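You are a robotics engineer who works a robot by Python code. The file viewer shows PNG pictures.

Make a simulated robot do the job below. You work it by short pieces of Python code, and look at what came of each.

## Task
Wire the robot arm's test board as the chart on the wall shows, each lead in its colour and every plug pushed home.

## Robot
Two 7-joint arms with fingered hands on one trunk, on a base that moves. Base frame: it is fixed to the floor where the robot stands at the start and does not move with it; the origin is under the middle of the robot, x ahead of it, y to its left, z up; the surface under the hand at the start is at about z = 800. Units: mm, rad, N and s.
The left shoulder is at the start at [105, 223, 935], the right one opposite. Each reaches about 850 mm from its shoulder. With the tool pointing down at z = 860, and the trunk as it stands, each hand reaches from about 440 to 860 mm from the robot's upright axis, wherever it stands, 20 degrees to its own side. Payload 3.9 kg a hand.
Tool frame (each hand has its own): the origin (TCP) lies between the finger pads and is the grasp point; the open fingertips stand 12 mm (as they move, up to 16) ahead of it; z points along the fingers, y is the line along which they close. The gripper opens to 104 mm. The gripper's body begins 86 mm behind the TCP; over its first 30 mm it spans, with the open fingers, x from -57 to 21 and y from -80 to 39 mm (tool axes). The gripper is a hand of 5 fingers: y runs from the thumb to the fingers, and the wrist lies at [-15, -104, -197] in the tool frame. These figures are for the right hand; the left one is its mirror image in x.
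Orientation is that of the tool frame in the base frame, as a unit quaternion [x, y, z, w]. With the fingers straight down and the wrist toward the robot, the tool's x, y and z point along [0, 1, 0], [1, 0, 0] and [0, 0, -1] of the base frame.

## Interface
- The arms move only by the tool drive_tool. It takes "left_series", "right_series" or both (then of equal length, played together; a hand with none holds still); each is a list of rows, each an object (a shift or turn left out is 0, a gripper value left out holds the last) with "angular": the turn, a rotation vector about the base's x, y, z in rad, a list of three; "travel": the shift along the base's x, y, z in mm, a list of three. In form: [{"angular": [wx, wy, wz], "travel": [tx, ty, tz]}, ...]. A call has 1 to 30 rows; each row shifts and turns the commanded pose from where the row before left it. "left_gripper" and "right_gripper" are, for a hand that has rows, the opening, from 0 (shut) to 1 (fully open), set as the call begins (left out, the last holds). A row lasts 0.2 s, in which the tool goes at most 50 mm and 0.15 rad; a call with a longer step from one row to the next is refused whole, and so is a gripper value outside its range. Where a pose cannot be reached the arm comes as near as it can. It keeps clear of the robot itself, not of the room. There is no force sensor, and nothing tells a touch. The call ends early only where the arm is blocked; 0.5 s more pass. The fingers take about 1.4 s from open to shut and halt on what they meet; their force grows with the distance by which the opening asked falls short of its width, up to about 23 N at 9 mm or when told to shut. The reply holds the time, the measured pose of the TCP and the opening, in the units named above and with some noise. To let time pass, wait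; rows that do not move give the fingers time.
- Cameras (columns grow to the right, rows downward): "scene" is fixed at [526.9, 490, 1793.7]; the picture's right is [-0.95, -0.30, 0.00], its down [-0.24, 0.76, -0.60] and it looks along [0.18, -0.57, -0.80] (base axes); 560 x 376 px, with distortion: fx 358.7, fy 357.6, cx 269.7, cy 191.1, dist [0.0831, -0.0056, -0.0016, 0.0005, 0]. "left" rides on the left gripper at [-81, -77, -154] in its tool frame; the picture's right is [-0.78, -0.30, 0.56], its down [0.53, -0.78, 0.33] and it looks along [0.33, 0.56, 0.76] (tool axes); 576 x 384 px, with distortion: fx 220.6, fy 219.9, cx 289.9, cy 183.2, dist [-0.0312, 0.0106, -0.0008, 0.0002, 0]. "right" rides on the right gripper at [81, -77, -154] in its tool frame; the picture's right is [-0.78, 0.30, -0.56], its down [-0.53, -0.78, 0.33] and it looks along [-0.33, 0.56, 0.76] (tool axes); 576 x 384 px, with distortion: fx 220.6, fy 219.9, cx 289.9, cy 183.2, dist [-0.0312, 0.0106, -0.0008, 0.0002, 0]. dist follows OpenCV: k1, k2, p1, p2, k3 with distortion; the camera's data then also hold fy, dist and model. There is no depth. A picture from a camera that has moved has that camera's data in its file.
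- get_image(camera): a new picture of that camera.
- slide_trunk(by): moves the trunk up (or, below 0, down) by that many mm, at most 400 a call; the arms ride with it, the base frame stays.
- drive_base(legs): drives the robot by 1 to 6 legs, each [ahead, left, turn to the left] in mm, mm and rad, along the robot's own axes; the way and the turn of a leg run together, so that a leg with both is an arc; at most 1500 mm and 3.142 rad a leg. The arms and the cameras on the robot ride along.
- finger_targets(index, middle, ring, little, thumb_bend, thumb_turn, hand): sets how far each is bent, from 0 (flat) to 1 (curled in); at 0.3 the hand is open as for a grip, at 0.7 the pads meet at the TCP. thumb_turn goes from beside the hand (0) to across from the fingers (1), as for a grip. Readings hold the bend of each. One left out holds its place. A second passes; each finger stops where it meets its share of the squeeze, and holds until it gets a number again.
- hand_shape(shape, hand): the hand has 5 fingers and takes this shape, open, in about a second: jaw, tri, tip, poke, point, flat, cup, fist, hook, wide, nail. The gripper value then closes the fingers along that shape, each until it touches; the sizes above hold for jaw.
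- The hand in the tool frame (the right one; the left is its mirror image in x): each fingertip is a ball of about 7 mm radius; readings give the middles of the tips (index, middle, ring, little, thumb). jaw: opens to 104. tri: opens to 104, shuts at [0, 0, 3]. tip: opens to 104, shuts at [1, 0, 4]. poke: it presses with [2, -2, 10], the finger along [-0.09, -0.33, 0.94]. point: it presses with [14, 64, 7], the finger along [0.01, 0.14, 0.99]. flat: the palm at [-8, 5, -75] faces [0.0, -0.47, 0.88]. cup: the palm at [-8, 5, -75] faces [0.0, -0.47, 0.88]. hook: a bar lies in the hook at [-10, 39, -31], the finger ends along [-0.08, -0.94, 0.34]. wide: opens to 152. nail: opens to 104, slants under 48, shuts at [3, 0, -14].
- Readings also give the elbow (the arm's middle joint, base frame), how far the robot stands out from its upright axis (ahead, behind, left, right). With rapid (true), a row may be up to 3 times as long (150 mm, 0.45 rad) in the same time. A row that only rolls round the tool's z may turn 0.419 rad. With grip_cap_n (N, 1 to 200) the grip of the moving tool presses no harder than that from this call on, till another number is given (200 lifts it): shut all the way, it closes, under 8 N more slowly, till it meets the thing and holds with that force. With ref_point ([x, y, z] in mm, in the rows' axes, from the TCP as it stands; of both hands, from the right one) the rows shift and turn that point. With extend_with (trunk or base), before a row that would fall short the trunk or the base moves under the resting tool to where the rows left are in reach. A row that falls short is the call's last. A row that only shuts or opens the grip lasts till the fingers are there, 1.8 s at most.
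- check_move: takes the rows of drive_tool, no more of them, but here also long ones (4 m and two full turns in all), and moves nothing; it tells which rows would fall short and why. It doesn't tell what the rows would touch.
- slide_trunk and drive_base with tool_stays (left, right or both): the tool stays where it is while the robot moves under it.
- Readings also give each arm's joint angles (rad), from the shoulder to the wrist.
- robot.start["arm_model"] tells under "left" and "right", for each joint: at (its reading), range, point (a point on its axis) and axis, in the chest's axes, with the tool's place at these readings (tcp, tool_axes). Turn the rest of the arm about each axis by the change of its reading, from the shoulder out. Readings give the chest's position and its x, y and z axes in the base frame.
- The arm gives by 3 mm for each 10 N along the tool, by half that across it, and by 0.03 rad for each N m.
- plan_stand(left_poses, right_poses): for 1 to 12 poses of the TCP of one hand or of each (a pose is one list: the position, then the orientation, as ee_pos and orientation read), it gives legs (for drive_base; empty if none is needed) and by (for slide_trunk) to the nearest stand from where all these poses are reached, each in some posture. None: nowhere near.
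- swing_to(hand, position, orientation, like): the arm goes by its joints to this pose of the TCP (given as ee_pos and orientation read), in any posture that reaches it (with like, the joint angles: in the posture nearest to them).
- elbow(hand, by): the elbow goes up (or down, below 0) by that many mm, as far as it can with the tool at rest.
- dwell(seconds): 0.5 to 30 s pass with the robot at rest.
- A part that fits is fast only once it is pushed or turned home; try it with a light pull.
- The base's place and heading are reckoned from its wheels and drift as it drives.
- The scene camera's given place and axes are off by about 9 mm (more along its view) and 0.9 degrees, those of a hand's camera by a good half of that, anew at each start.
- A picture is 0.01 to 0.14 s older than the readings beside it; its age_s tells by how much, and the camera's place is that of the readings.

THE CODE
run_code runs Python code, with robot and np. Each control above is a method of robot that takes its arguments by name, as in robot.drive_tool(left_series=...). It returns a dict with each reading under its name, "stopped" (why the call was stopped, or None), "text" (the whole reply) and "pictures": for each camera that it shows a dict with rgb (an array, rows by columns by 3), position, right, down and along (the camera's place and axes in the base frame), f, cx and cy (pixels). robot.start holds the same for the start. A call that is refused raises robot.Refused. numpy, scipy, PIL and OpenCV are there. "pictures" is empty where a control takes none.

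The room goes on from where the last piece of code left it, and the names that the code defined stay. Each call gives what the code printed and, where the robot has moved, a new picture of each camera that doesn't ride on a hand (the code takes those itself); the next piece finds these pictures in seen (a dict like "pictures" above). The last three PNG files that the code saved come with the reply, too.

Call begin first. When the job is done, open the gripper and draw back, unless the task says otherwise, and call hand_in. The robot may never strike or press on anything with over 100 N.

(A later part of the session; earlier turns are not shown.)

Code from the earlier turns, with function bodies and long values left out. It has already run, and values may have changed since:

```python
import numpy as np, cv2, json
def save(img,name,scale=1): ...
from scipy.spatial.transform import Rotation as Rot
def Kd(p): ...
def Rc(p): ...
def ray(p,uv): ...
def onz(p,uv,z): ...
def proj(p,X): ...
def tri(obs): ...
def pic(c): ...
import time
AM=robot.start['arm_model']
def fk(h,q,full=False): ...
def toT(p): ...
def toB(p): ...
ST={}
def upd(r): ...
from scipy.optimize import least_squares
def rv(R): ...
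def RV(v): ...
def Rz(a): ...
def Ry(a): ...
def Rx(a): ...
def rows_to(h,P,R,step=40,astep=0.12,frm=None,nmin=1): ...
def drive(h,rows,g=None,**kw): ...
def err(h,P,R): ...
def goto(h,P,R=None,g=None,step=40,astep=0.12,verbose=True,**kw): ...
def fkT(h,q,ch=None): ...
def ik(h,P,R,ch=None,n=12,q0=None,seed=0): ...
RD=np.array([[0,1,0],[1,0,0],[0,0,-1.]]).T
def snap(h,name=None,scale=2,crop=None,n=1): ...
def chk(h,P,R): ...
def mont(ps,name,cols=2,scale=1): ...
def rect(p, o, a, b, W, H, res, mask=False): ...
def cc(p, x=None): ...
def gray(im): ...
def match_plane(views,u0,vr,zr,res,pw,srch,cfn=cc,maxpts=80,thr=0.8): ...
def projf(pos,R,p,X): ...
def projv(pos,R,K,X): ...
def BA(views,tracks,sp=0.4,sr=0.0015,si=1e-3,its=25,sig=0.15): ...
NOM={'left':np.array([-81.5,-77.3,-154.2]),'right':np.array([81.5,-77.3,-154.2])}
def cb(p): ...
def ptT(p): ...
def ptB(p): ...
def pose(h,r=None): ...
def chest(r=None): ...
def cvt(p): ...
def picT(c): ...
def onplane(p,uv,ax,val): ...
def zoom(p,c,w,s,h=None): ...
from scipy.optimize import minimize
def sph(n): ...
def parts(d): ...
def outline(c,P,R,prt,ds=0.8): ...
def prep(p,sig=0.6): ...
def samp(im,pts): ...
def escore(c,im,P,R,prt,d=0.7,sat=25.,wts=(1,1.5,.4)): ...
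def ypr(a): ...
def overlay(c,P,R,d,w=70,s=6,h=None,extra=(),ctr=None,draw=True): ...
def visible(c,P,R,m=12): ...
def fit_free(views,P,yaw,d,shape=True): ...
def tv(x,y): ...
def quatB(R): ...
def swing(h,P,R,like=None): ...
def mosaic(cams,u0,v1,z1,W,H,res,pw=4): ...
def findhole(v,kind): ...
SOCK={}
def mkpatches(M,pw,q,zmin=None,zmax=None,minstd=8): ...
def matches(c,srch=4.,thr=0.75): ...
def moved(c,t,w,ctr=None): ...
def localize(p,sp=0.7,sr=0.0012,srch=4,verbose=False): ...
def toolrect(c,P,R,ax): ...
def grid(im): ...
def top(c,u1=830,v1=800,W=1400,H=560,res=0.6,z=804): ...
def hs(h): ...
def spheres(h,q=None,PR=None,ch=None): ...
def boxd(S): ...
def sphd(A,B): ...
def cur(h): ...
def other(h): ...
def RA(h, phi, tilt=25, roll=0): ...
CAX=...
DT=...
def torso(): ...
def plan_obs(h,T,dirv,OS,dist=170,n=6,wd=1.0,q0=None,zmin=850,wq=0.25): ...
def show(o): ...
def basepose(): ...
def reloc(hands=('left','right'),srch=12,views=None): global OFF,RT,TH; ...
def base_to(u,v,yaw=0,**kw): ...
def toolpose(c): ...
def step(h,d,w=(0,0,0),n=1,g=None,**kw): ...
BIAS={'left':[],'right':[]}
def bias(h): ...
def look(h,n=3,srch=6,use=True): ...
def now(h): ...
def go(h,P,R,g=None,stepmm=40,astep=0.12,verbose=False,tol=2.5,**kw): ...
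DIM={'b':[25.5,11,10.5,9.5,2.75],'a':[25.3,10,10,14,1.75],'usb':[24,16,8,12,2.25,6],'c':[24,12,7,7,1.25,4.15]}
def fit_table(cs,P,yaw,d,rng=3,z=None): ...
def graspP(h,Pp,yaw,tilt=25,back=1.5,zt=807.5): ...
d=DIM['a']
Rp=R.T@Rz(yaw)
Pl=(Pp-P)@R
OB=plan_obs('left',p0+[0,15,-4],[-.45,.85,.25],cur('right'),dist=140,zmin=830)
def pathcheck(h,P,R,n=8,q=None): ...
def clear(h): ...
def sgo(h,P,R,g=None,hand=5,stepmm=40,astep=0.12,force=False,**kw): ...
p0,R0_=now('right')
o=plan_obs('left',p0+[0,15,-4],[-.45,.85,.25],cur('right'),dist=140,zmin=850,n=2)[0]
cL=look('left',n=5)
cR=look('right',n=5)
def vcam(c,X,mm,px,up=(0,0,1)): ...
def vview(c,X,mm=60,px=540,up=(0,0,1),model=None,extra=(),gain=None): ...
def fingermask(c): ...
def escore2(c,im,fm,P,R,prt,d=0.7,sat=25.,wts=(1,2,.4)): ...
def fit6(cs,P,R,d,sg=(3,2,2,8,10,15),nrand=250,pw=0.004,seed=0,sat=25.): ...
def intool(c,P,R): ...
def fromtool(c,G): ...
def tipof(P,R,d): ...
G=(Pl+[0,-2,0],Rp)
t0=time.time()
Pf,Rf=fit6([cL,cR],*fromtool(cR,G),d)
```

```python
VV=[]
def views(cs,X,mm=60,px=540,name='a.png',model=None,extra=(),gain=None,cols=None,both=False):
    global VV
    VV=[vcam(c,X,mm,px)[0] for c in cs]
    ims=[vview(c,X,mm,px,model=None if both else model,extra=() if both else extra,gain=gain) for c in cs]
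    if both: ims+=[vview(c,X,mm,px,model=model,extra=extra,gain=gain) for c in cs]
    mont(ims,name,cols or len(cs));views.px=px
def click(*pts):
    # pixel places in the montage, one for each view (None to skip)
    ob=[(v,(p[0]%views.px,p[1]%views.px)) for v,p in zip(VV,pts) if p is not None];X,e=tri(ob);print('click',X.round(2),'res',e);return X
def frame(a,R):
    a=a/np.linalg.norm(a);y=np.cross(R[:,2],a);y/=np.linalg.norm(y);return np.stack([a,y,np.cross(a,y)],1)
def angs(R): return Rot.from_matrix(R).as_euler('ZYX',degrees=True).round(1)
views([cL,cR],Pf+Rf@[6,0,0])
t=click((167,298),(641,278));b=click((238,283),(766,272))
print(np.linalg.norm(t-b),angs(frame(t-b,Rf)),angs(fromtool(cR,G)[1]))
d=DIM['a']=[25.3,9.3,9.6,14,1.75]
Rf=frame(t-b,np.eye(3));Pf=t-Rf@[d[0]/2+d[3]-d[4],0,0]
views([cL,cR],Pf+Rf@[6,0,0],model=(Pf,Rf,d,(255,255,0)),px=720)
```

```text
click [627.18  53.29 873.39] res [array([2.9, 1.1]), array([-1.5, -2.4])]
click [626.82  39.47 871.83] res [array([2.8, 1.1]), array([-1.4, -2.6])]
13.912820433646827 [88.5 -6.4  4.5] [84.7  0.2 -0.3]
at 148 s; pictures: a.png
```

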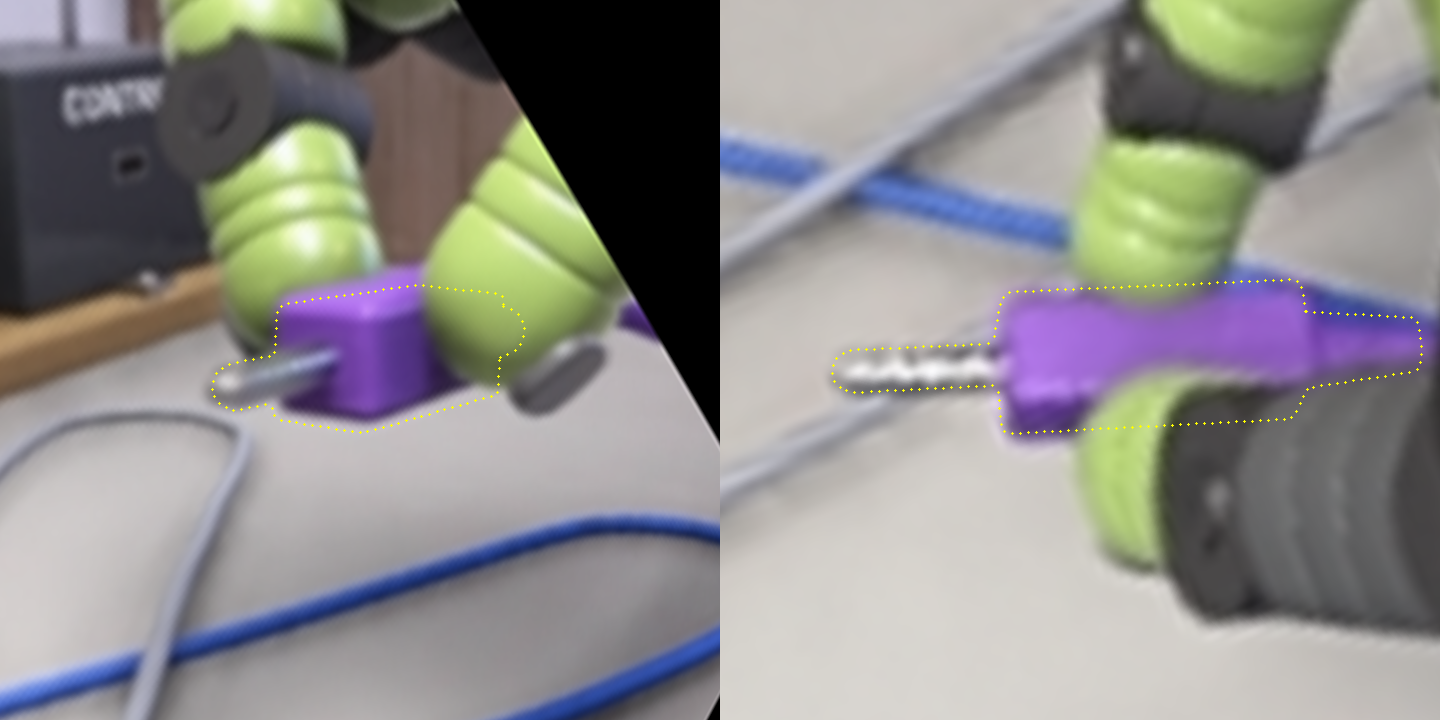

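```python
HUE=dict(red=(0,9),orange=(10,7),yellow=(24,7),green=(68,12),blue=(110,10),purple=(137,10))
def colmap(c,col):
    im=c['rgb'].astype(np.float32)/255;hsv=cv2.cvtColor(im,cv2.COLOR_RGB2HSV)
    if col in HUE:
        h0,w=HUE[col];dh=(hsv[...,0]/2-h0+90)%180-90
        return (np.exp(-(dh/(1.3*w))**4)*np.clip((hsv[...,1]-.15)/.35,0,1))[...,None].astype(np.float32)
    return None
def escore3(c,im,fm,cm,P,R,prt,d=0.7,sat=25.,wts=(1,1.5,.4)):
    tot=0;ws=0
    for j,((pts,n,w),k) in enumerate(zip(outline(c,P,R,prt),wts)):
        g=np.tanh(np.linalg.norm(samp(im,pts+n*d)-samp(im,pts-n*d),axis=1)/sat);m=samp(fm,pts)[:,0]
        if cm is not None and j!=1: g=.5*g+.6*(samp(cm,pts-n*(d+.5))-samp(cm,pts+n*(d+.5)))[:,0]
        tot+=k*(w*(g*(1-m)+0.35*m)).sum();ws+=k*w.sum()
    return tot/ws
def fit6(cs,P,R,d,col,sg=(3,2,2,6,8,10),nrand=150,pw=0.004,seed=0,sat=25.,piv=None):
    prt=parts(d);fms=[fingermask(c) for c in cs];cms=[colmap(c,col) for c in cs];sg=np.array(sg,float);rng=np.random.default_rng(seed)
    pv=np.zeros(3) if piv is None else np.array([piv,0,0.])
    def ps(x): y=x*sg;R2=R@ypr(y[3:]);return P+R@(pv+y[:3])-R2@pv,R2
    def mk(sig,dd):
        ims=[prep(c,sig) for c in cs]
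        return lambda x:-np.mean([escore3(c,im,fm,cm,*ps(x),prt,dd,sat) for c,im,fm,cm in zip(cs,ims,fms,cms)])+pw*(x@x)
    f1=mk(1.1,1.2);f2=mk(.6,.7)
    cand=sorted([(f1(x),i,x) for i,x in enumerate(np.r_[[np.zeros(6)],rng.normal(size=(nrand,6))*.7])],key=lambda a:a[0])
    def nm(f,x,s,mf): return minimize(f,x,method='Nelder-Mead',options=dict(initial_simplex=np.r_[[x],x+np.eye(6)*s],xatol=.02,fatol=2e-4,maxfev=mf))
    os_=sorted([nm(f2,nm(f1,c_[2],.4,120).x,.2,160) for c_ in cand[:3]],key=lambda o:o.fun);o=nm(f2,os_[0].x,.1,200)
    print('fit6 d',(o.x*sg).round(1),'scores',np.round([-x.fun for x in os_],3));return ps(o.x)
Pa,Ra=fit6([cL,cR],*fromtool(cR,G),d,'purple');print(tipof(Pa,Ra,d),angs(Ra))
R1=Rz(87);P1=t-R1@[d[0]/2+d[3]-d[4],0,0]
Pf,Rf=fit6([cL,cR],P1,R1,d,'purple',sg=(1,.3,.3,5,6,10),piv=d[0]/2+d[3],pw=.01);print(tipof(Pf,Rf,d),angs(Rf))
views([cL,cR],Pf+Rf@[6,0,0],model=(Pf,Rf,d,(255,255,0)),px=630)
```

```text
fit6 d [ 0.2 -0.2 -1.6  0.7 -2.9  3.8] scores [0.493 0.493 0.493]
[628.14   54.433 873.228] [85.3 -2.7  3.4]
fit6 d [-0.6 -0.2  0.   0.7 -3.6  2.9] scores [0.463 0.463 0.463]
[627.444  54.426 873.441] [87.7 -3.6  2.9]
at 148 s; pictures: a.png
```

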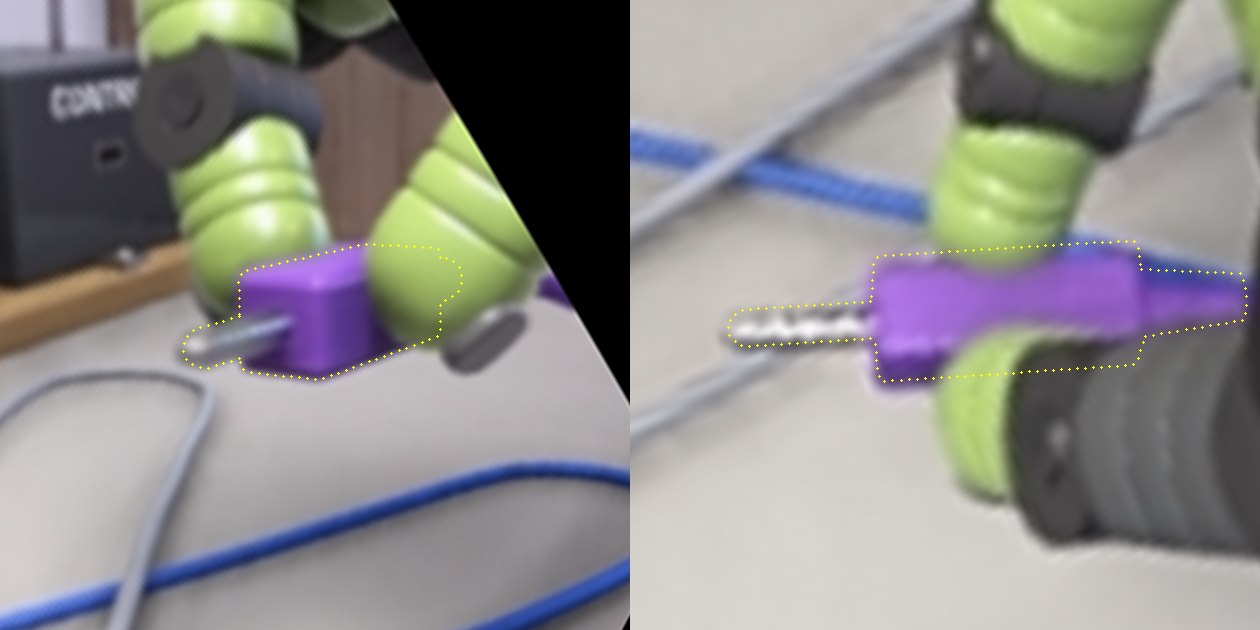

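```python
Rm=RV(rv(Rf@Ra.T)/2)@Ra;tm=(tipof(Pf,Rf,d)+tipof(Pa,Ra,d))/2;Pm=tm-Rm@[d[0]/2+d[3],0,0]
G=intool(cR,Pm,Rm);REF=cR;print(G[0],angs(G[1]))
def toolfor(G,tip,d,Rw=np.eye(3)):
    R=Rw@G[1].T;return np.array(tip)-R@(G[0]+G[1]@[d[0]/2+d[3],0,0]),R
Pi,Ri=toolfor(G,SOCK['LAMP']+[-5,0,0],d,Rx(3))
s=ik('right',Pi,Ri,n=1,q0=[1.029,0.148,-1.009,1.177,0.093,-1.872,2.348]);print(s)
OS=spheres('right',s[0][1])
def plan_obs(h,T,dirv,OS,dist=170,n=6,wd=1.0,q0=None,zmin=850,wq=0.25,seeds=(),mo=35):
    rg=np.array(AM[h]['range']);q0=np.array(ST[h+'_joint angles'] if q0 is None else q0);dirv=np.array(dirv,float);dirv/=np.linalg.norm(dirv);TS=torso()
    def parts_(q):
        S=spheres(h,q);P,R,pts=fkT(h,q);cp=P+R@NOM[h];d=(T-cp)@(R@CAX[h]);D=np.linalg.norm(d)
        z=max(d[2],20);uv=np.array([290+220*d[0]/z,183+220*d[1]/z]);uc=np.clip(uv,0,[575,383]);m=samp(DT[h][...,None],uc[None])[0,0]-np.linalg.norm(uv-uc)
        return S,P,R,cp,D,uv,m,d
    def f(q):
        S,P,R,cp,D,uv,m,d=parts_(q)
        return np.r_[(D-dist)/25,wd*((cp-T)/D-dirv)*8,max(0,60-m)/8,max(0,20-d[2])/5,np.maximum(0,30-boxd(S).min(1))/4,np.maximum(0,mo-sphd(S,OS).min(1))/4,np.maximum(0,25-sphd(S[:-2],TS).min(1))/5,np.maximum(0,zmin-(S[:22,2]-S[:22,3]))/8,
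            np.maximum(0,.25-np.minimum(q-rg[:,0],rg[:,1]-q))*15,wq*(q-q0)]
    rng=np.random.default_rng(1);out=[]
    for s in [q0]+list(seeds)+[np.array([.7,.4,-.8,1.5,.3,-.5,0.])+rng.normal(size=7)*[.3,.2,.4,.3,.6,.5,1.] for i in range(n-1)]:
        o=least_squares(f,np.clip(s,rg[:,0]+.05,rg[:,1]-.05),bounds=(rg[:,0],rg[:,1]),max_nfev=50);S,P,R,cp,D,uv,m,d=parts_(o.x)
        out.append(dict(cost=o.cost,q=o.x,P=P,R=R,cam=cp,D=D,uv=uv,env=boxd(S).min(),oth=sphd(S,OS).min()))
    out.sort(key=lambda x:x['cost']);return out
OB=plan_obs('left',SOCK['LAMP']+[-8,0,0],[-.4,.9,.2],OS,dist=220,wd=2,n=16,zmin=835,wq=.1)
for o in OB[:8]: show(o)
```

```text
[-0.202 -1.878  7.811] [  -2.   -21.6 -175.7]
[(np.float64(0.08690337143385918), array([ 1.054,  0.125, -0.998,  1.13 ,  0.117, -1.92 ,  2.324]), array([ 483.702, -211.006, 1000.292]))]
cost 0.0 D 220 env 35 oth 35 q [ 0.48 -0.02 -0.4   1.34  1.51 -1.21  2.03] P [655. -93. 914.] cam [730.  80. 889.] uv [463.  61.]
cost 0.1 D 231 env 30 oth 35 q [ 0.95  0.25 -0.93  0.99 -0.02  0.4   0.09] P [888.  25. 964.] cam [723.  89. 893.] uv [512.  61.]
cost 1.6 D 253 env 30 oth 35 q [ 1.    0.39 -1.11  1.18  0.48  0.21 -0.27] P [876.  44. 962.] cam [703. 101. 905.] uv [491.  59.]
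cost 2.7 D 250 env 29 oth 36 q [ 0.88  0.36 -0.95  1.24  0.63  0.16 -0.48] P [872.  54. 960.] cam [694.  93. 903.] uv [519.  56.]
cost 3.2 D 278 env 31 oth 34 q [ 1.06  0.41 -1.4   1.52  1.34 -0.53 -2.77] P [715. -59. 865.] cam [698. 129. 896.] uv [374. 234.]
cost 3.8 D 280 env 29 oth 77 q [ 0.92  0.42 -0.97  1.2   0.06  0.1   0.36] P [880.  88. 938.] cam [694. 125. 917.] uv [516.  58.]
cost 4.1 D 278 env 29 oth 69 q [ 0.96  0.47 -1.11  1.27  1.26  0.16 -0.77] P [872.  88. 939.] cam [685. 118. 912.] uv [517.  58.]
cost 5.2 D 276 env 29 oth 77 q [ 0.89  0.4  -0.91  1.25  1.09 -0.05 -0.7 ] P [881.  88. 937.] cam [692. 116. 928.] uv [522.  53.]
at 148 s; pictures: none, as the robot has not moved
```

```python
obs=OB[5]
P,R=toolfor(G,SOCK['LAMP']+[-70,0,15],d,Rx(3))
sgo('right',P,R,stepmm=20,astep=.1)
c=look('right');print(c['nm'],BIAS['right'][-3:])
P,R=toolfor(G,SOCK['LAMP']+[-40,0,0],d,Rx(3));go('right',P,R,stepmm=15,verbose=True)
c=look('right');print(c['nm'],BIAS['right'][-3:])
sgo('left',[770,110,940],obs['R']);sgo('left',obs['P']+[-10,0,5],obs['R'])
P,R=toolfor(G,SOCK['LAMP']+[-8,0,0],d,Rx(3));go('right',P,R,stepmm=10,verbose=True)
cR=look('right',5);cL=look('left',5);print(cR['nm'],cL['nm'],clear('left'))
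Pm,Rm=fromtool(cR,G);print(tipof(Pm,Rm,d)-SOCK['LAMP'],angs(Rm))
mont([cL,cR],'b.png',2,1.4)
views([cL,cR],SOCK['LAMP']+[-18,0,0],mm=70,px=700,model=(Pm,Rm,d,(255,255,0)),extra=[SOCK['LAMP']])
```

```text
right -> [ 727. -119.  867.] clear [ 59. 144. 105.] q [ 1.27  0.33 -1.46  1.49  0.65 -2.01  2.74]
13 [array([-0.465, -1.903,  0.003]), array([-0.727, -1.794,  0.003]), array([-0.877, -0.323,  1.379])]
right at [ 755.7 -117.4  854. ] err [ 0.5 -0.9 -1. ] [ 0.   0.1 -0.3] q [1.267, 0.283, -1.463, 1.34, 0.616, -1.922, 2.681] elb [ 505. -259. 1058.]
8 [array([-0.465, -1.903,  0.003]), array([-0.727, -1.794,  0.003]), array([-0.877, -0.323,  1.379])]
left -> [770. 110. 939.] clear [62. 87. 57.] q [ 0.47  0.48 -0.56  1.74  0.99 -0.21 -0.81]
left -> [869.  88. 943.] clear [ 34. 125.  93.] q [ 1.02  0.52 -1.2   1.29  1.24  0.16 -0.65]
right at [ 789.7 -118.8  852.3] err [-1.5  0.5  0.7] [-0.3 -0.2  0.1] q [1.299, 0.223, -1.473, 1.161, 0.627, -1.831, 2.609] elb [ 511. -240. 1065.]
0 20 [ 32. 124.  73.]
[-6.541 -0.534 -0.853] [-0.1  0.2  3.3]
at 159 s; pictures: scene, b.png, a.png
```

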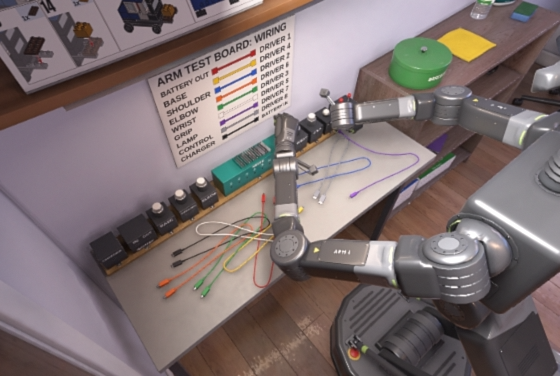

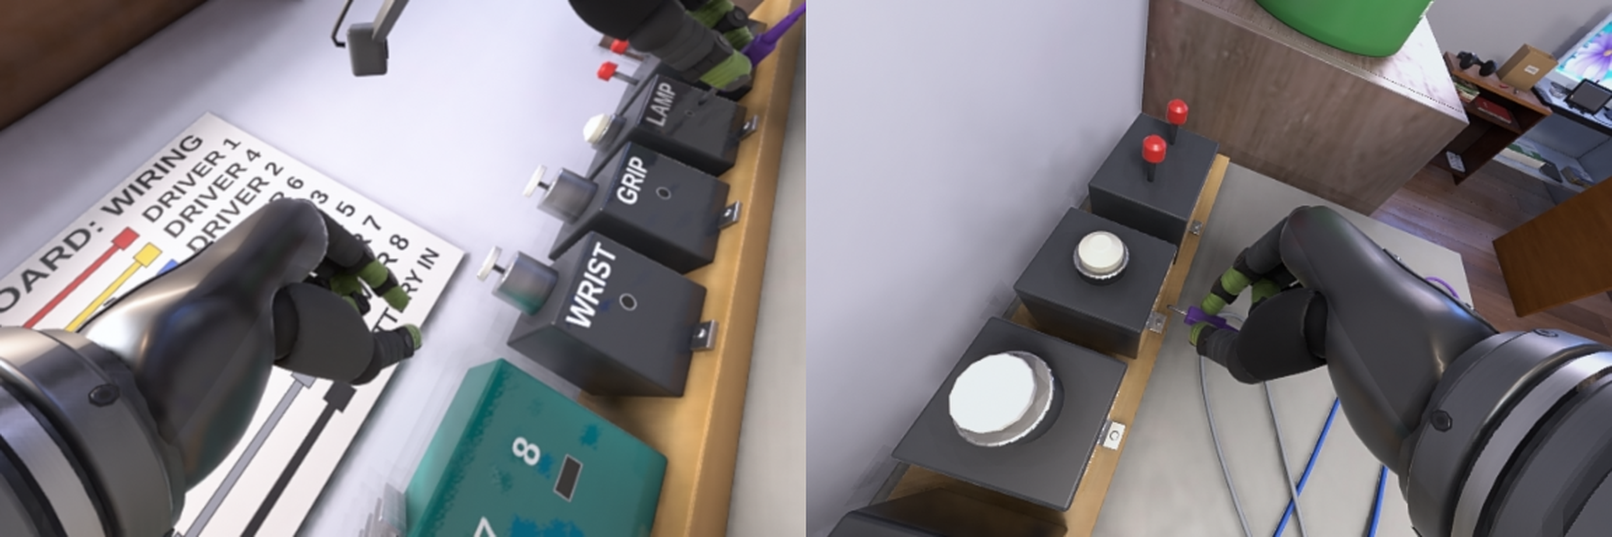

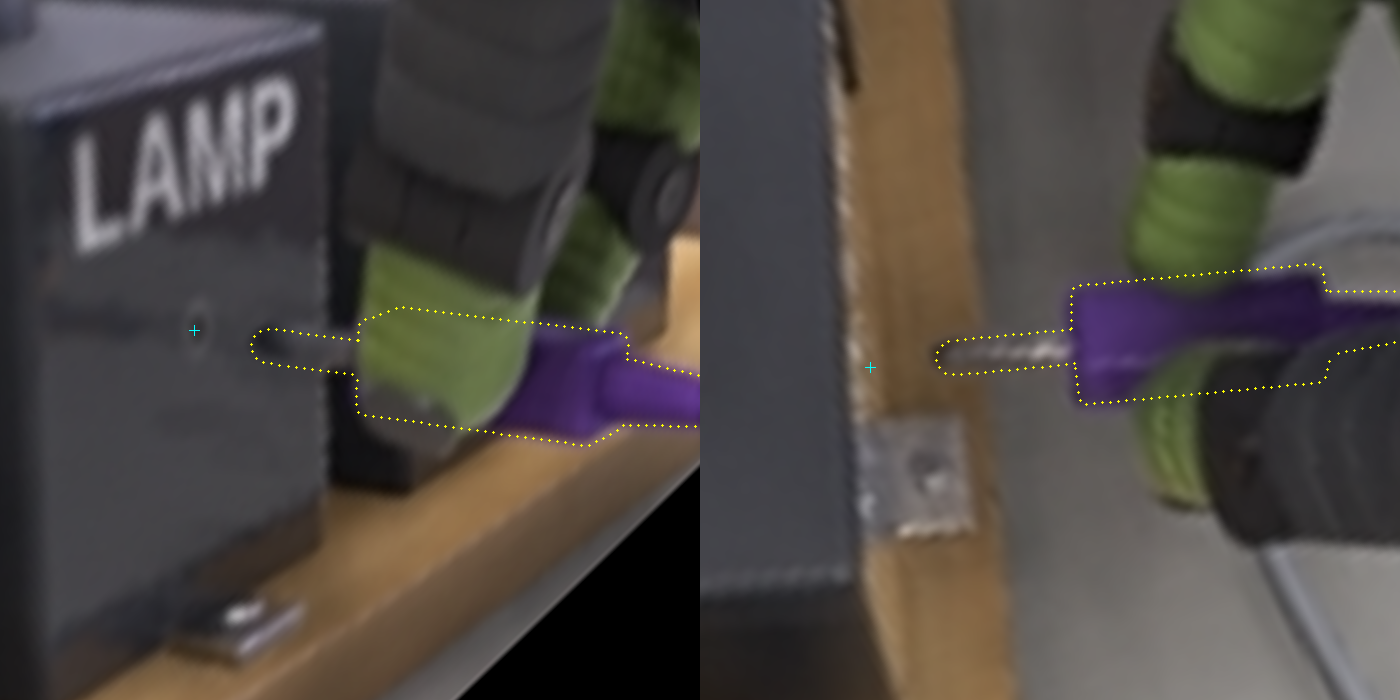

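```python
def status(h,G,sock,d,obs=True,px=630,gain=0.7):
    cH=look(h,4,use=False);cs=[cH]
    if obs: cs=[look(other(h),4,use=False),cH]
    Pm,Rm=fromtool(cH,G);print('tip-sock',(tipof(Pm,Rm,d)-SOCK[sock]).round(1),angs(Rm),'w',ST[h+'_width'],ST[h+'_fingertips'][0],ST[h+'_fingertips'][4])
    views(cs,SOCK[sock]+[-14,0,0],mm=70,px=px,model=(Pm,Rm,d,(255,255,0)),extra=[SOCK[sock]],gain=gain);return cs
step('right',[2,.4,.4]);step('right',[9,0,0],n=5)
cs=status('right',G,'LAMP',d)
```

```text
tip-sock [ 3.7 -1.4  0.1] [-0.1  0.2  3.3] w 7.1 [1.3, 8.1, 4.4] [0.5, -13.2, 3.9]
at 161 s; pictures: scene, a.png
```

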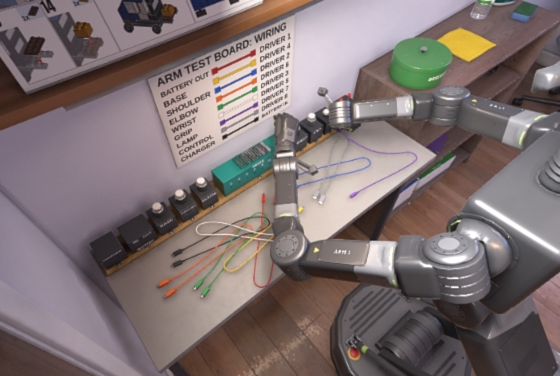

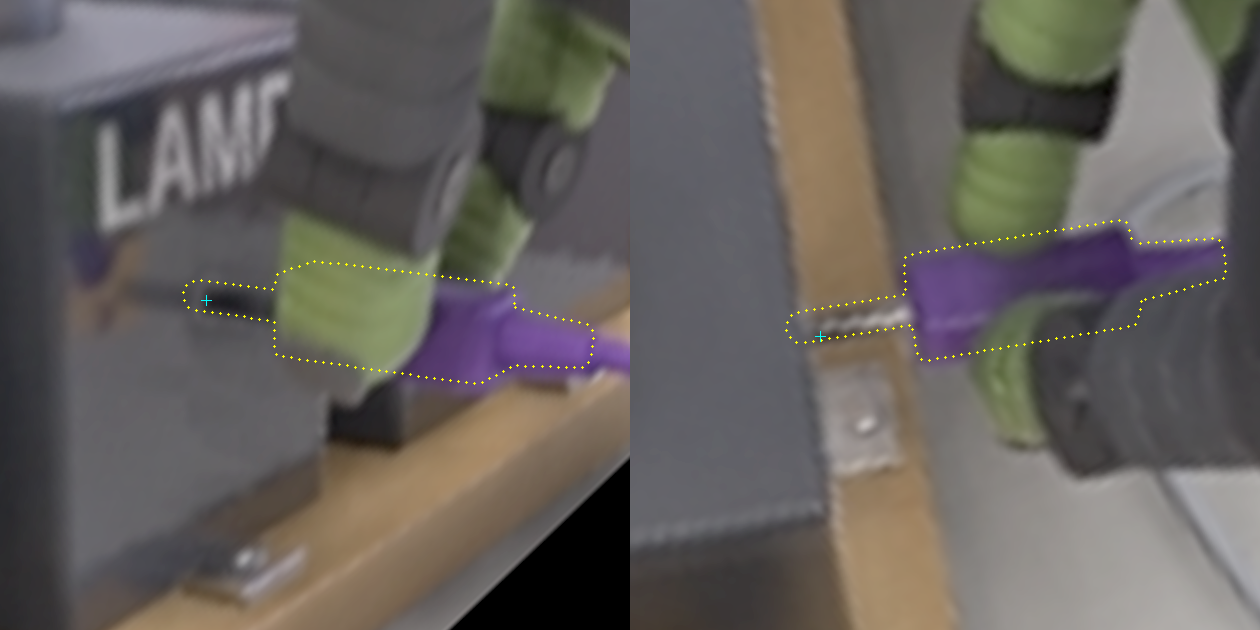

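```python
step('right',[5,.5,0],n=3)
cs=status('right',G,'LAMP',d)
```

```text
tip-sock [ 6.3 -3.   0.4] [-0.2  0.4  3.3] w 6.9 [5.5, 7.1, 3.5] [1.4, -12.9, 1.3]
at 162 s; pictures: scene, a.png
```

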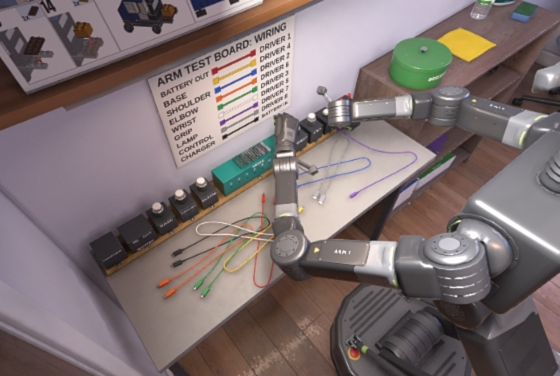

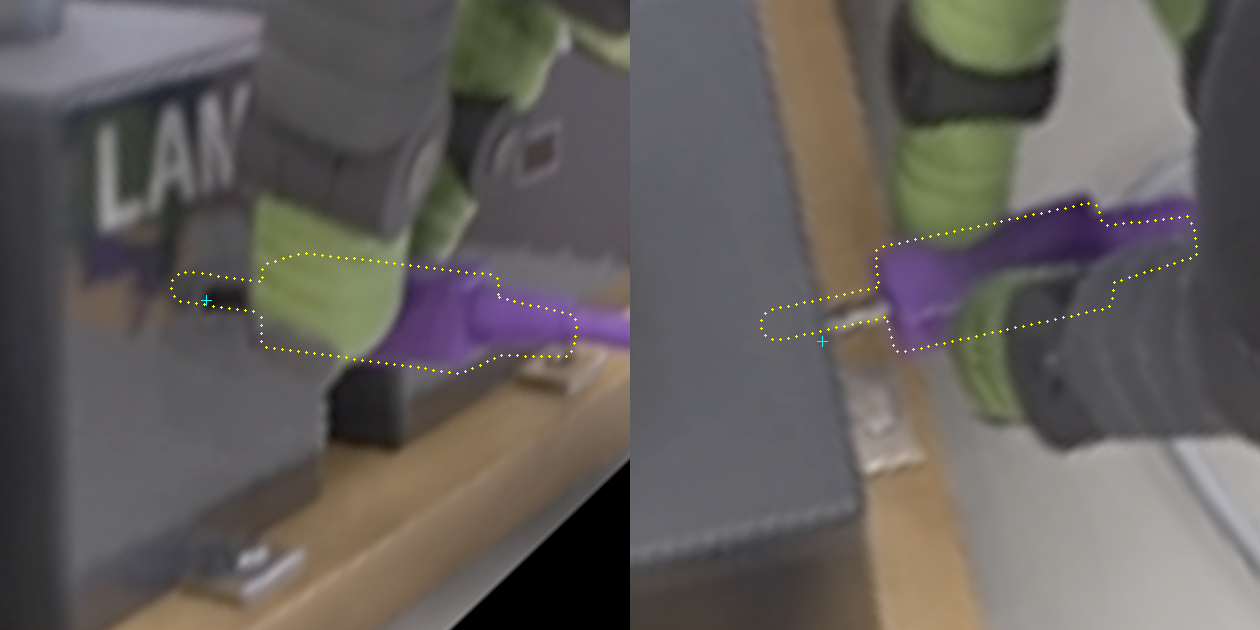

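```python
step('right',[0,2.2,-.3]);Pm,Rm=now('right');print(tipof(*fromtool(dict(Pt=Pm,Rt=Rm),G),d)-SOCK['LAMP'],ST['right_fingertips'],ST['right_bend'])
step('right',[6,0,0],n=4)
cs=status('right',G,'LAMP',d)
```

```text
[7.42  0.264 0.116] [[1.4, 7.7, 4.0], [-8.0, -1.9, -58.6], [-25.8, -4.3, -65.9], [-36.9, -6.3, -70.4], [1.2, -11.2, 2.6]] [0.69, 1.0, 1.0, 1.0, 0.66, 1.0]
tip-sock [11.6 -0.8  1.1] [-0.3  0.5  3.2] w 5.3 [1.4, 7.7, 4.0] [0.4, -11.3, 2.2]
at 164 s; pictures: scene, a.png
```

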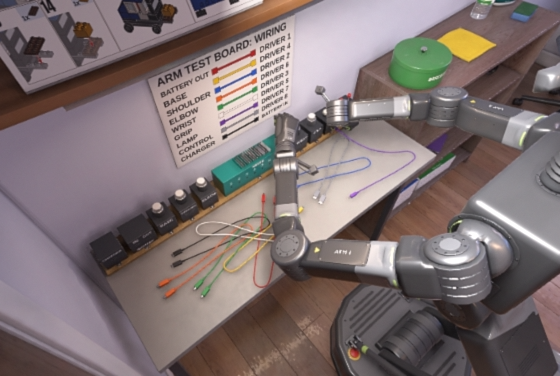

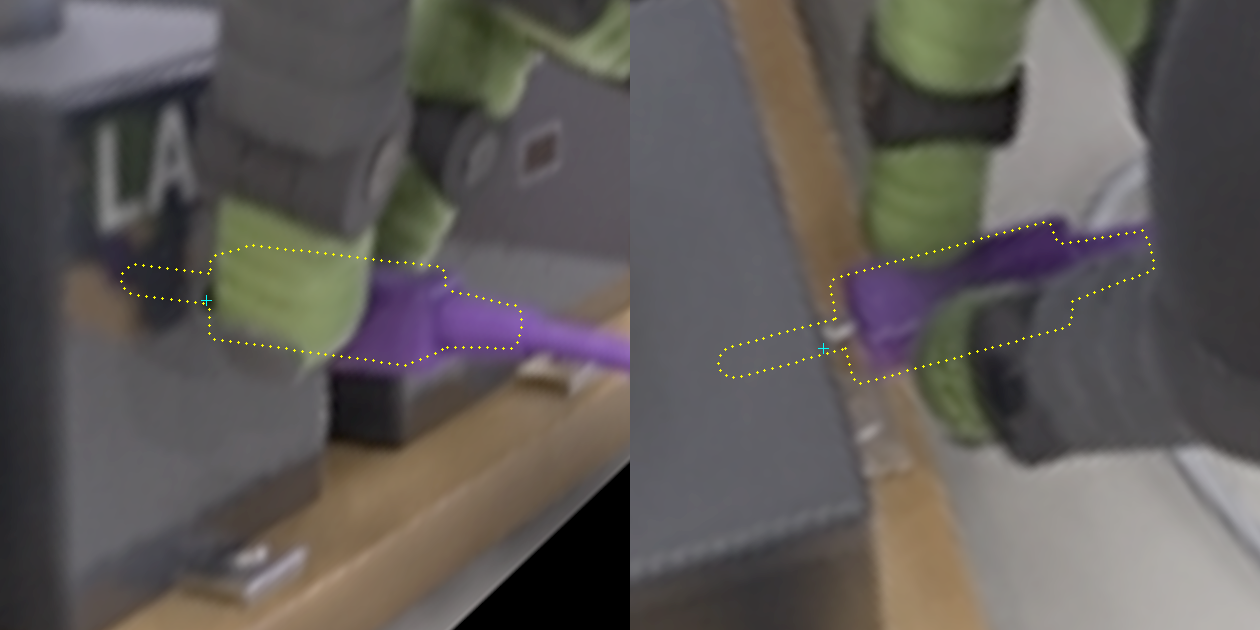

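```python
step('right',[0,0,-.5],g=0,grip_cap_n=200)
step('right',[4.5,.3,0],n=3)
cs=status('right',G,'LAMP',d)
```

```text
tip-sock [16.   0.1  0.1] [-0.4  0.6  3.1] w 4.3 [1.4, 8.4, 4.1] [0.5, -10.1, 2.2]
at 165 s; pictures: scene, a.png
```

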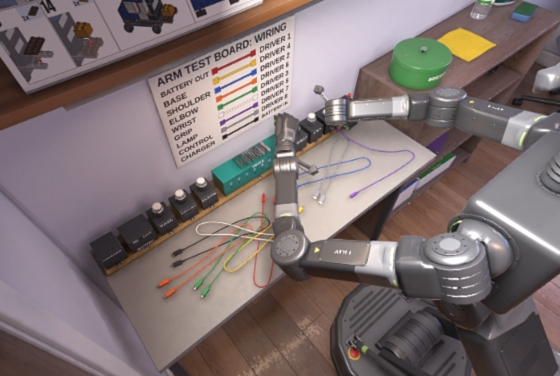

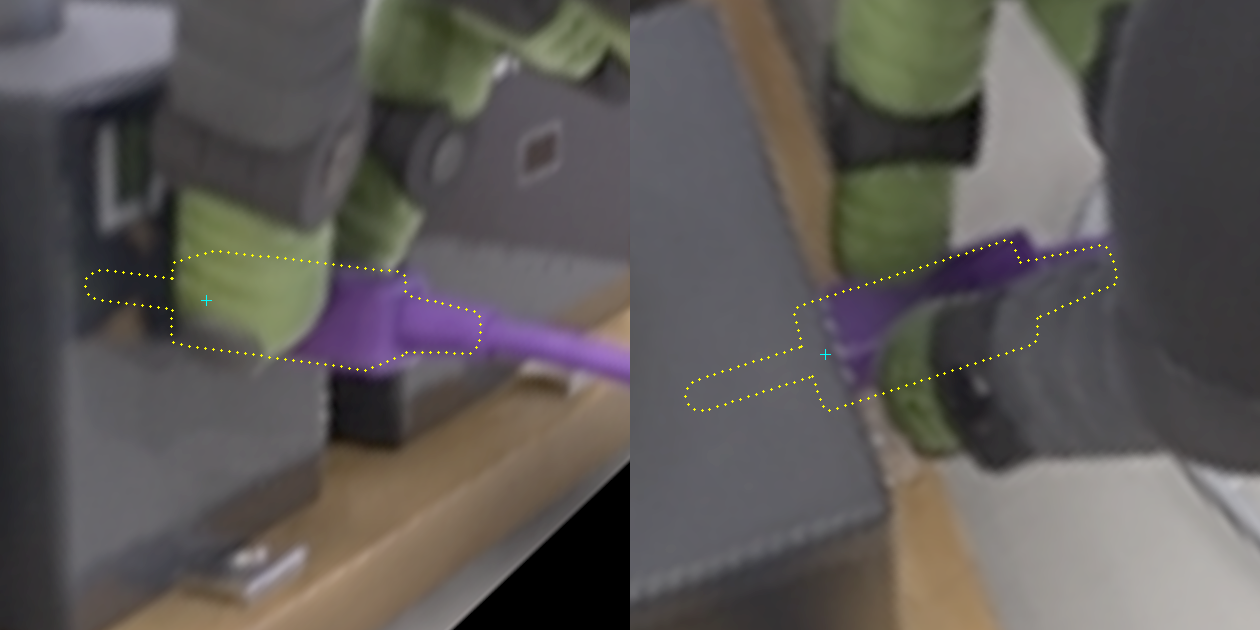

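```python
step('right',[1.5,0,0]);print(tipof(*fromtool(dict(zip(('Pt','Rt'),now('right'))),G),d)-SOCK['LAMP'])
step('right',[-3,0,0]);print(tipof(*fromtool(dict(zip(('Pt','Rt'),now('right'))),G),d)-SOCK['LAMP'])
step('right',[0,0,0],g=0.19);upd(robot.dwell(seconds=.5));print(ST['right_width'])
step('right',[-8,0,25],n=4);step('right',[-20,-30,15],n=2)
cR=look('right',5,use=False);cL=look('left',5,use=False)
def seated(sock,d,gap=0): return SOCK[sock]-[d[0]/2+gap,0,0]
views([cL,cR],SOCK['LAMP']+[-14,0,0],mm=60,px=630,model=(seated('LAMP',d),np.eye(3),d,(255,255,0)),gain=.7,both=True)
```

```text
[16.683 -0.009  0.336]
[15.932 -0.21   0.074]
20.2
at 171 s; pictures: scene, a.png
```

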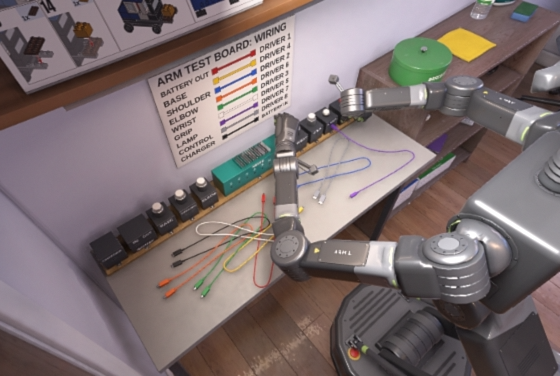

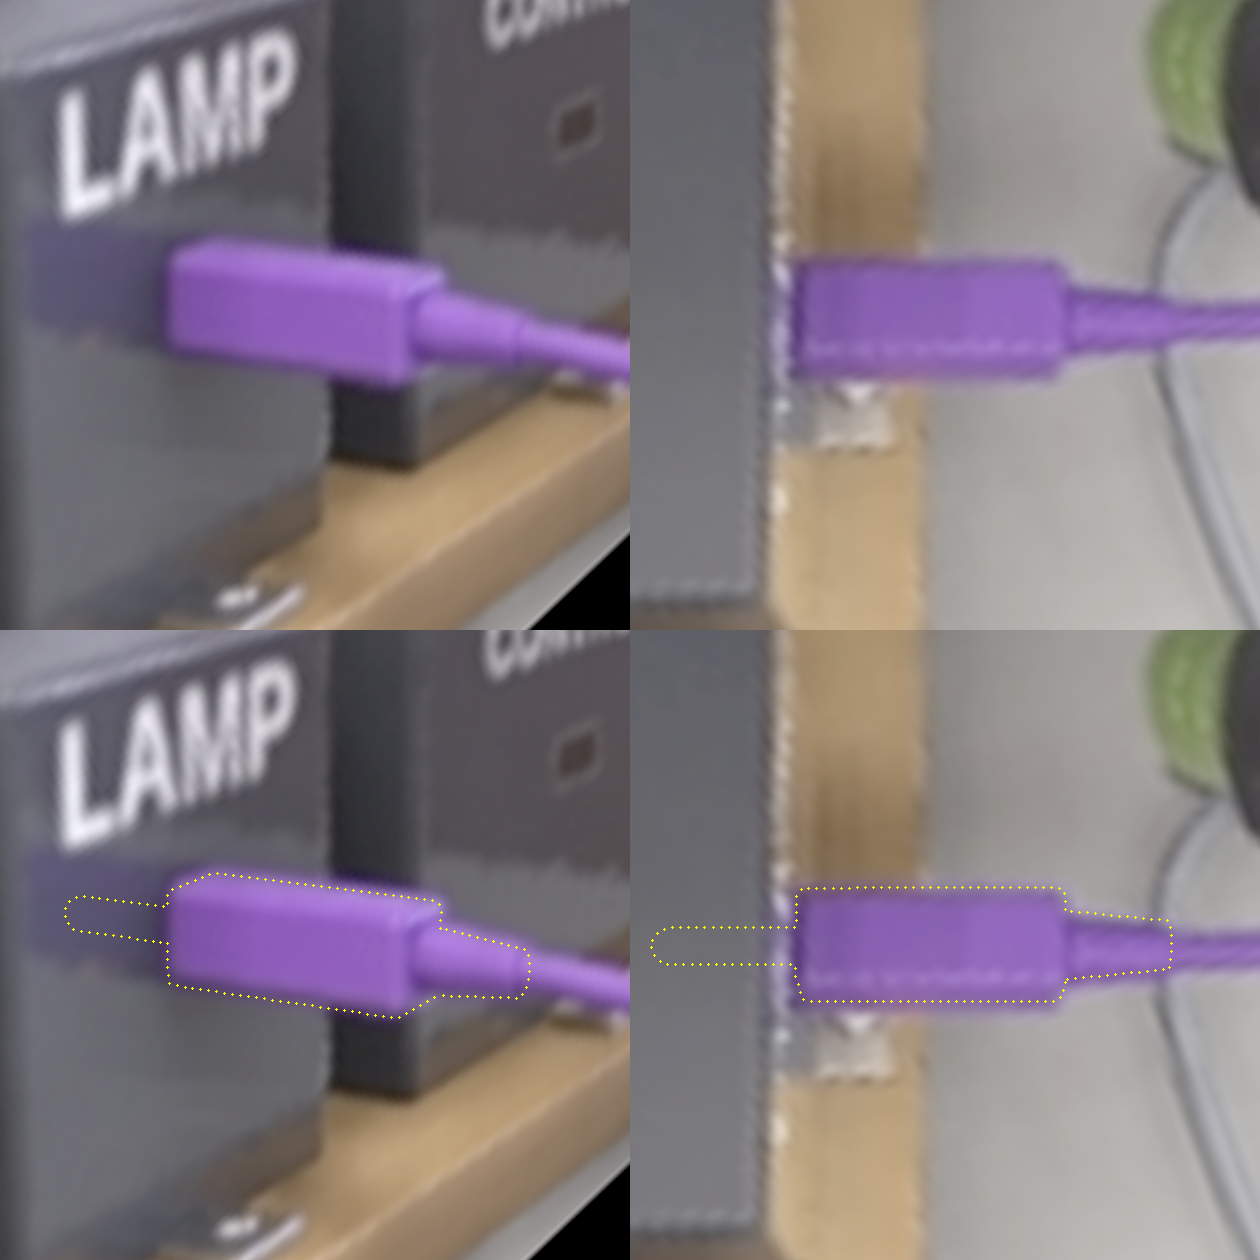

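```python
DONE=['LAMP']
sgo('left',[770,140,960],now('left')[1]);sgo('left',[660,330,1000],Rx(-25)@RD)
sgo('right',[680,-100,960],RA('right',45));sgo('right',[660,-20,990],RA('right',80,20))
def topview(cs,name='a.png',u1=840,v1=790,W=1650,H=540,res=0.68,z=804):
    acc=np.zeros((H,W,3));ws=np.zeros((H,W))+1e-30;vv,uu=np.meshgrid(v1-np.arange(W)*res,u1-np.arange(H)*res)
    for c in cs:
        im,m=rect(c,[u1,v1,z],[0,-1,0],[-1,0,0],W,H,res,True);D=np.sqrt((uu-c['position'][0])**2+(vv-c['position'][1])**2+(z-c['position'][2])**2)
        w=(300/D)**30*(m>0)*(.002 if c['h']=='scene' else 1);acc+=im*w[...,None];ws+=w
    im=np.clip(acc/ws[...,None],0,255).astype(np.uint8)
    for v in range(-300,800,100):
        x=int((v1-v)/res);cv2.line(im,(x,H-12),(x,H),(255,255,0),1);cv2.putText(im,str(v),(x+2,H-3),0,.45,(255,255,0),1)
    for u in range(500,850,50):
        y=int((u1-u)/res);cv2.line(im,(0,y),(12,y),(255,255,0),1);cv2.putText(im,str(u),(13,y+4),0,.45,(255,255,0),1)
    if name: save(im,name)
    return im
cL=look('left');cR=look('right');topview([cL,cR]);
```

```text
left -> [770. 140. 960.] clear [ 75. 104. 116.] q [ 0.5   0.59 -0.57  1.77  1.08 -0.2  -0.81]
left -> [659. 330. 999.] clear [ 88. 140. 307.] q [ 0.56  0.64  0.11  1.95  1.01 -1.7   0.47]
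right -> [ 682. -100.  961.] clear [ 78. 144. 310.] q [ 1.42  0.71 -1.45  2.1   0.68 -1.67  2.24]
right -> [659. -20. 991.] clear [ 99. 125. 251.] q [ 1.51  0.67 -1.43  2.08  0.86 -1.38  1.72]
at 181 s; pictures: scene, a.png
```

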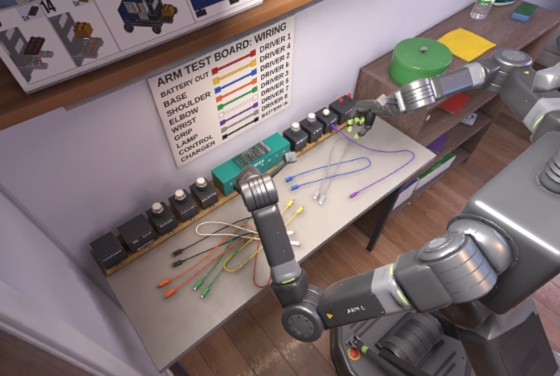

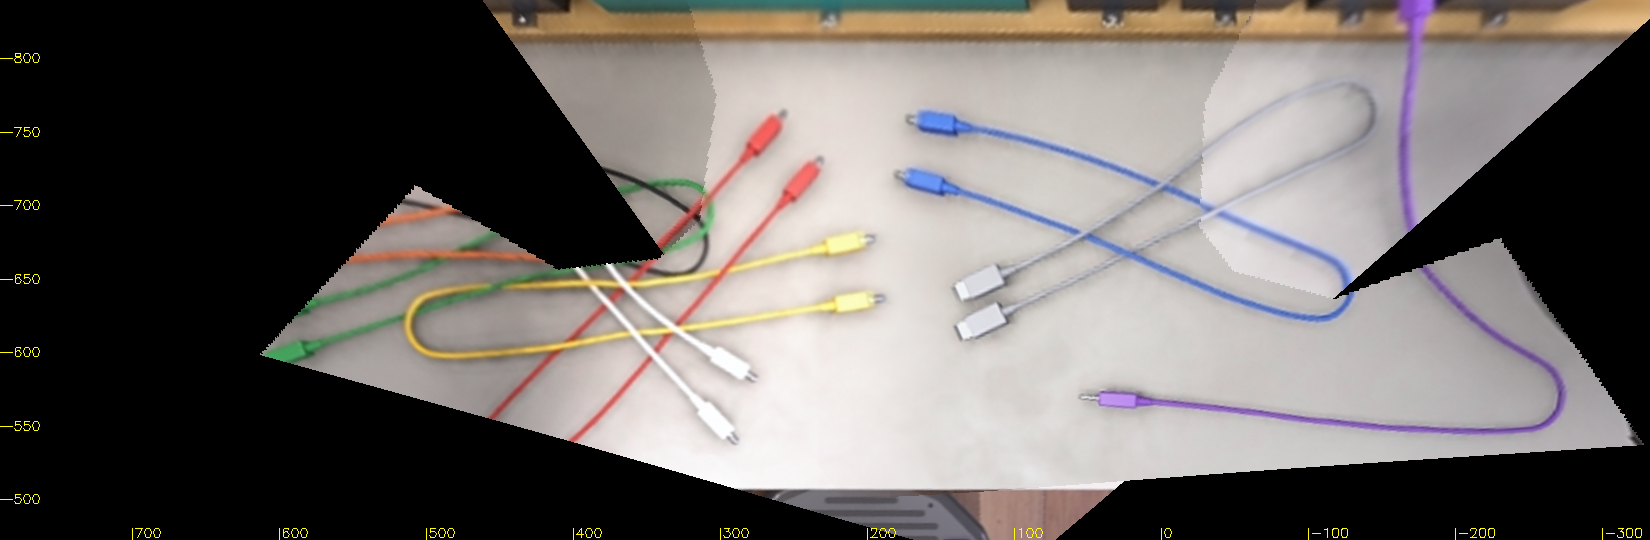

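```python
PV=[]
for P,R in [([690,470,880],Rx(-10)@Ry(-10)@Rz(15)@RD),([690,540,870],Ry(-15)@Rz(20)@RD),([700,470,860],Ry(-40)@Rz(25)@RD)]:
    sgo('left',P,R);PV.append(look('left',6));print(ptT(ST['left_elbow']))
mont([top(c,770,560,1000,760,0.28,806) for c in PV]+[cv2.resize(PV[2]['rgb'][150:384,268:576],(1000,760),interpolation=cv2.INTER_LANCZOS4)],'a.png',2,0.85)
```

```text
left -> [690. 469. 880.] clear [ 68. 151. 341.] q [ 0.28  0.65  0.21  1.77  0.65 -1.3   0.31]
[284.075 463.036 919.6  ]
left -> [690. 539. 870.] clear [ 55. 146. 388.] q [ 0.2   0.68  0.27  1.71  0.54 -1.12  0.25]
[262.103 469.447 919.7  ]
left -> [700. 469. 860.] clear [ 43.  86. 347.] q [ 0.02  0.31  0.34  1.87  0.26 -0.63  0.36]
[215.448 368.199 856.4  ]
at 186 s; pictures: scene, a.png
```

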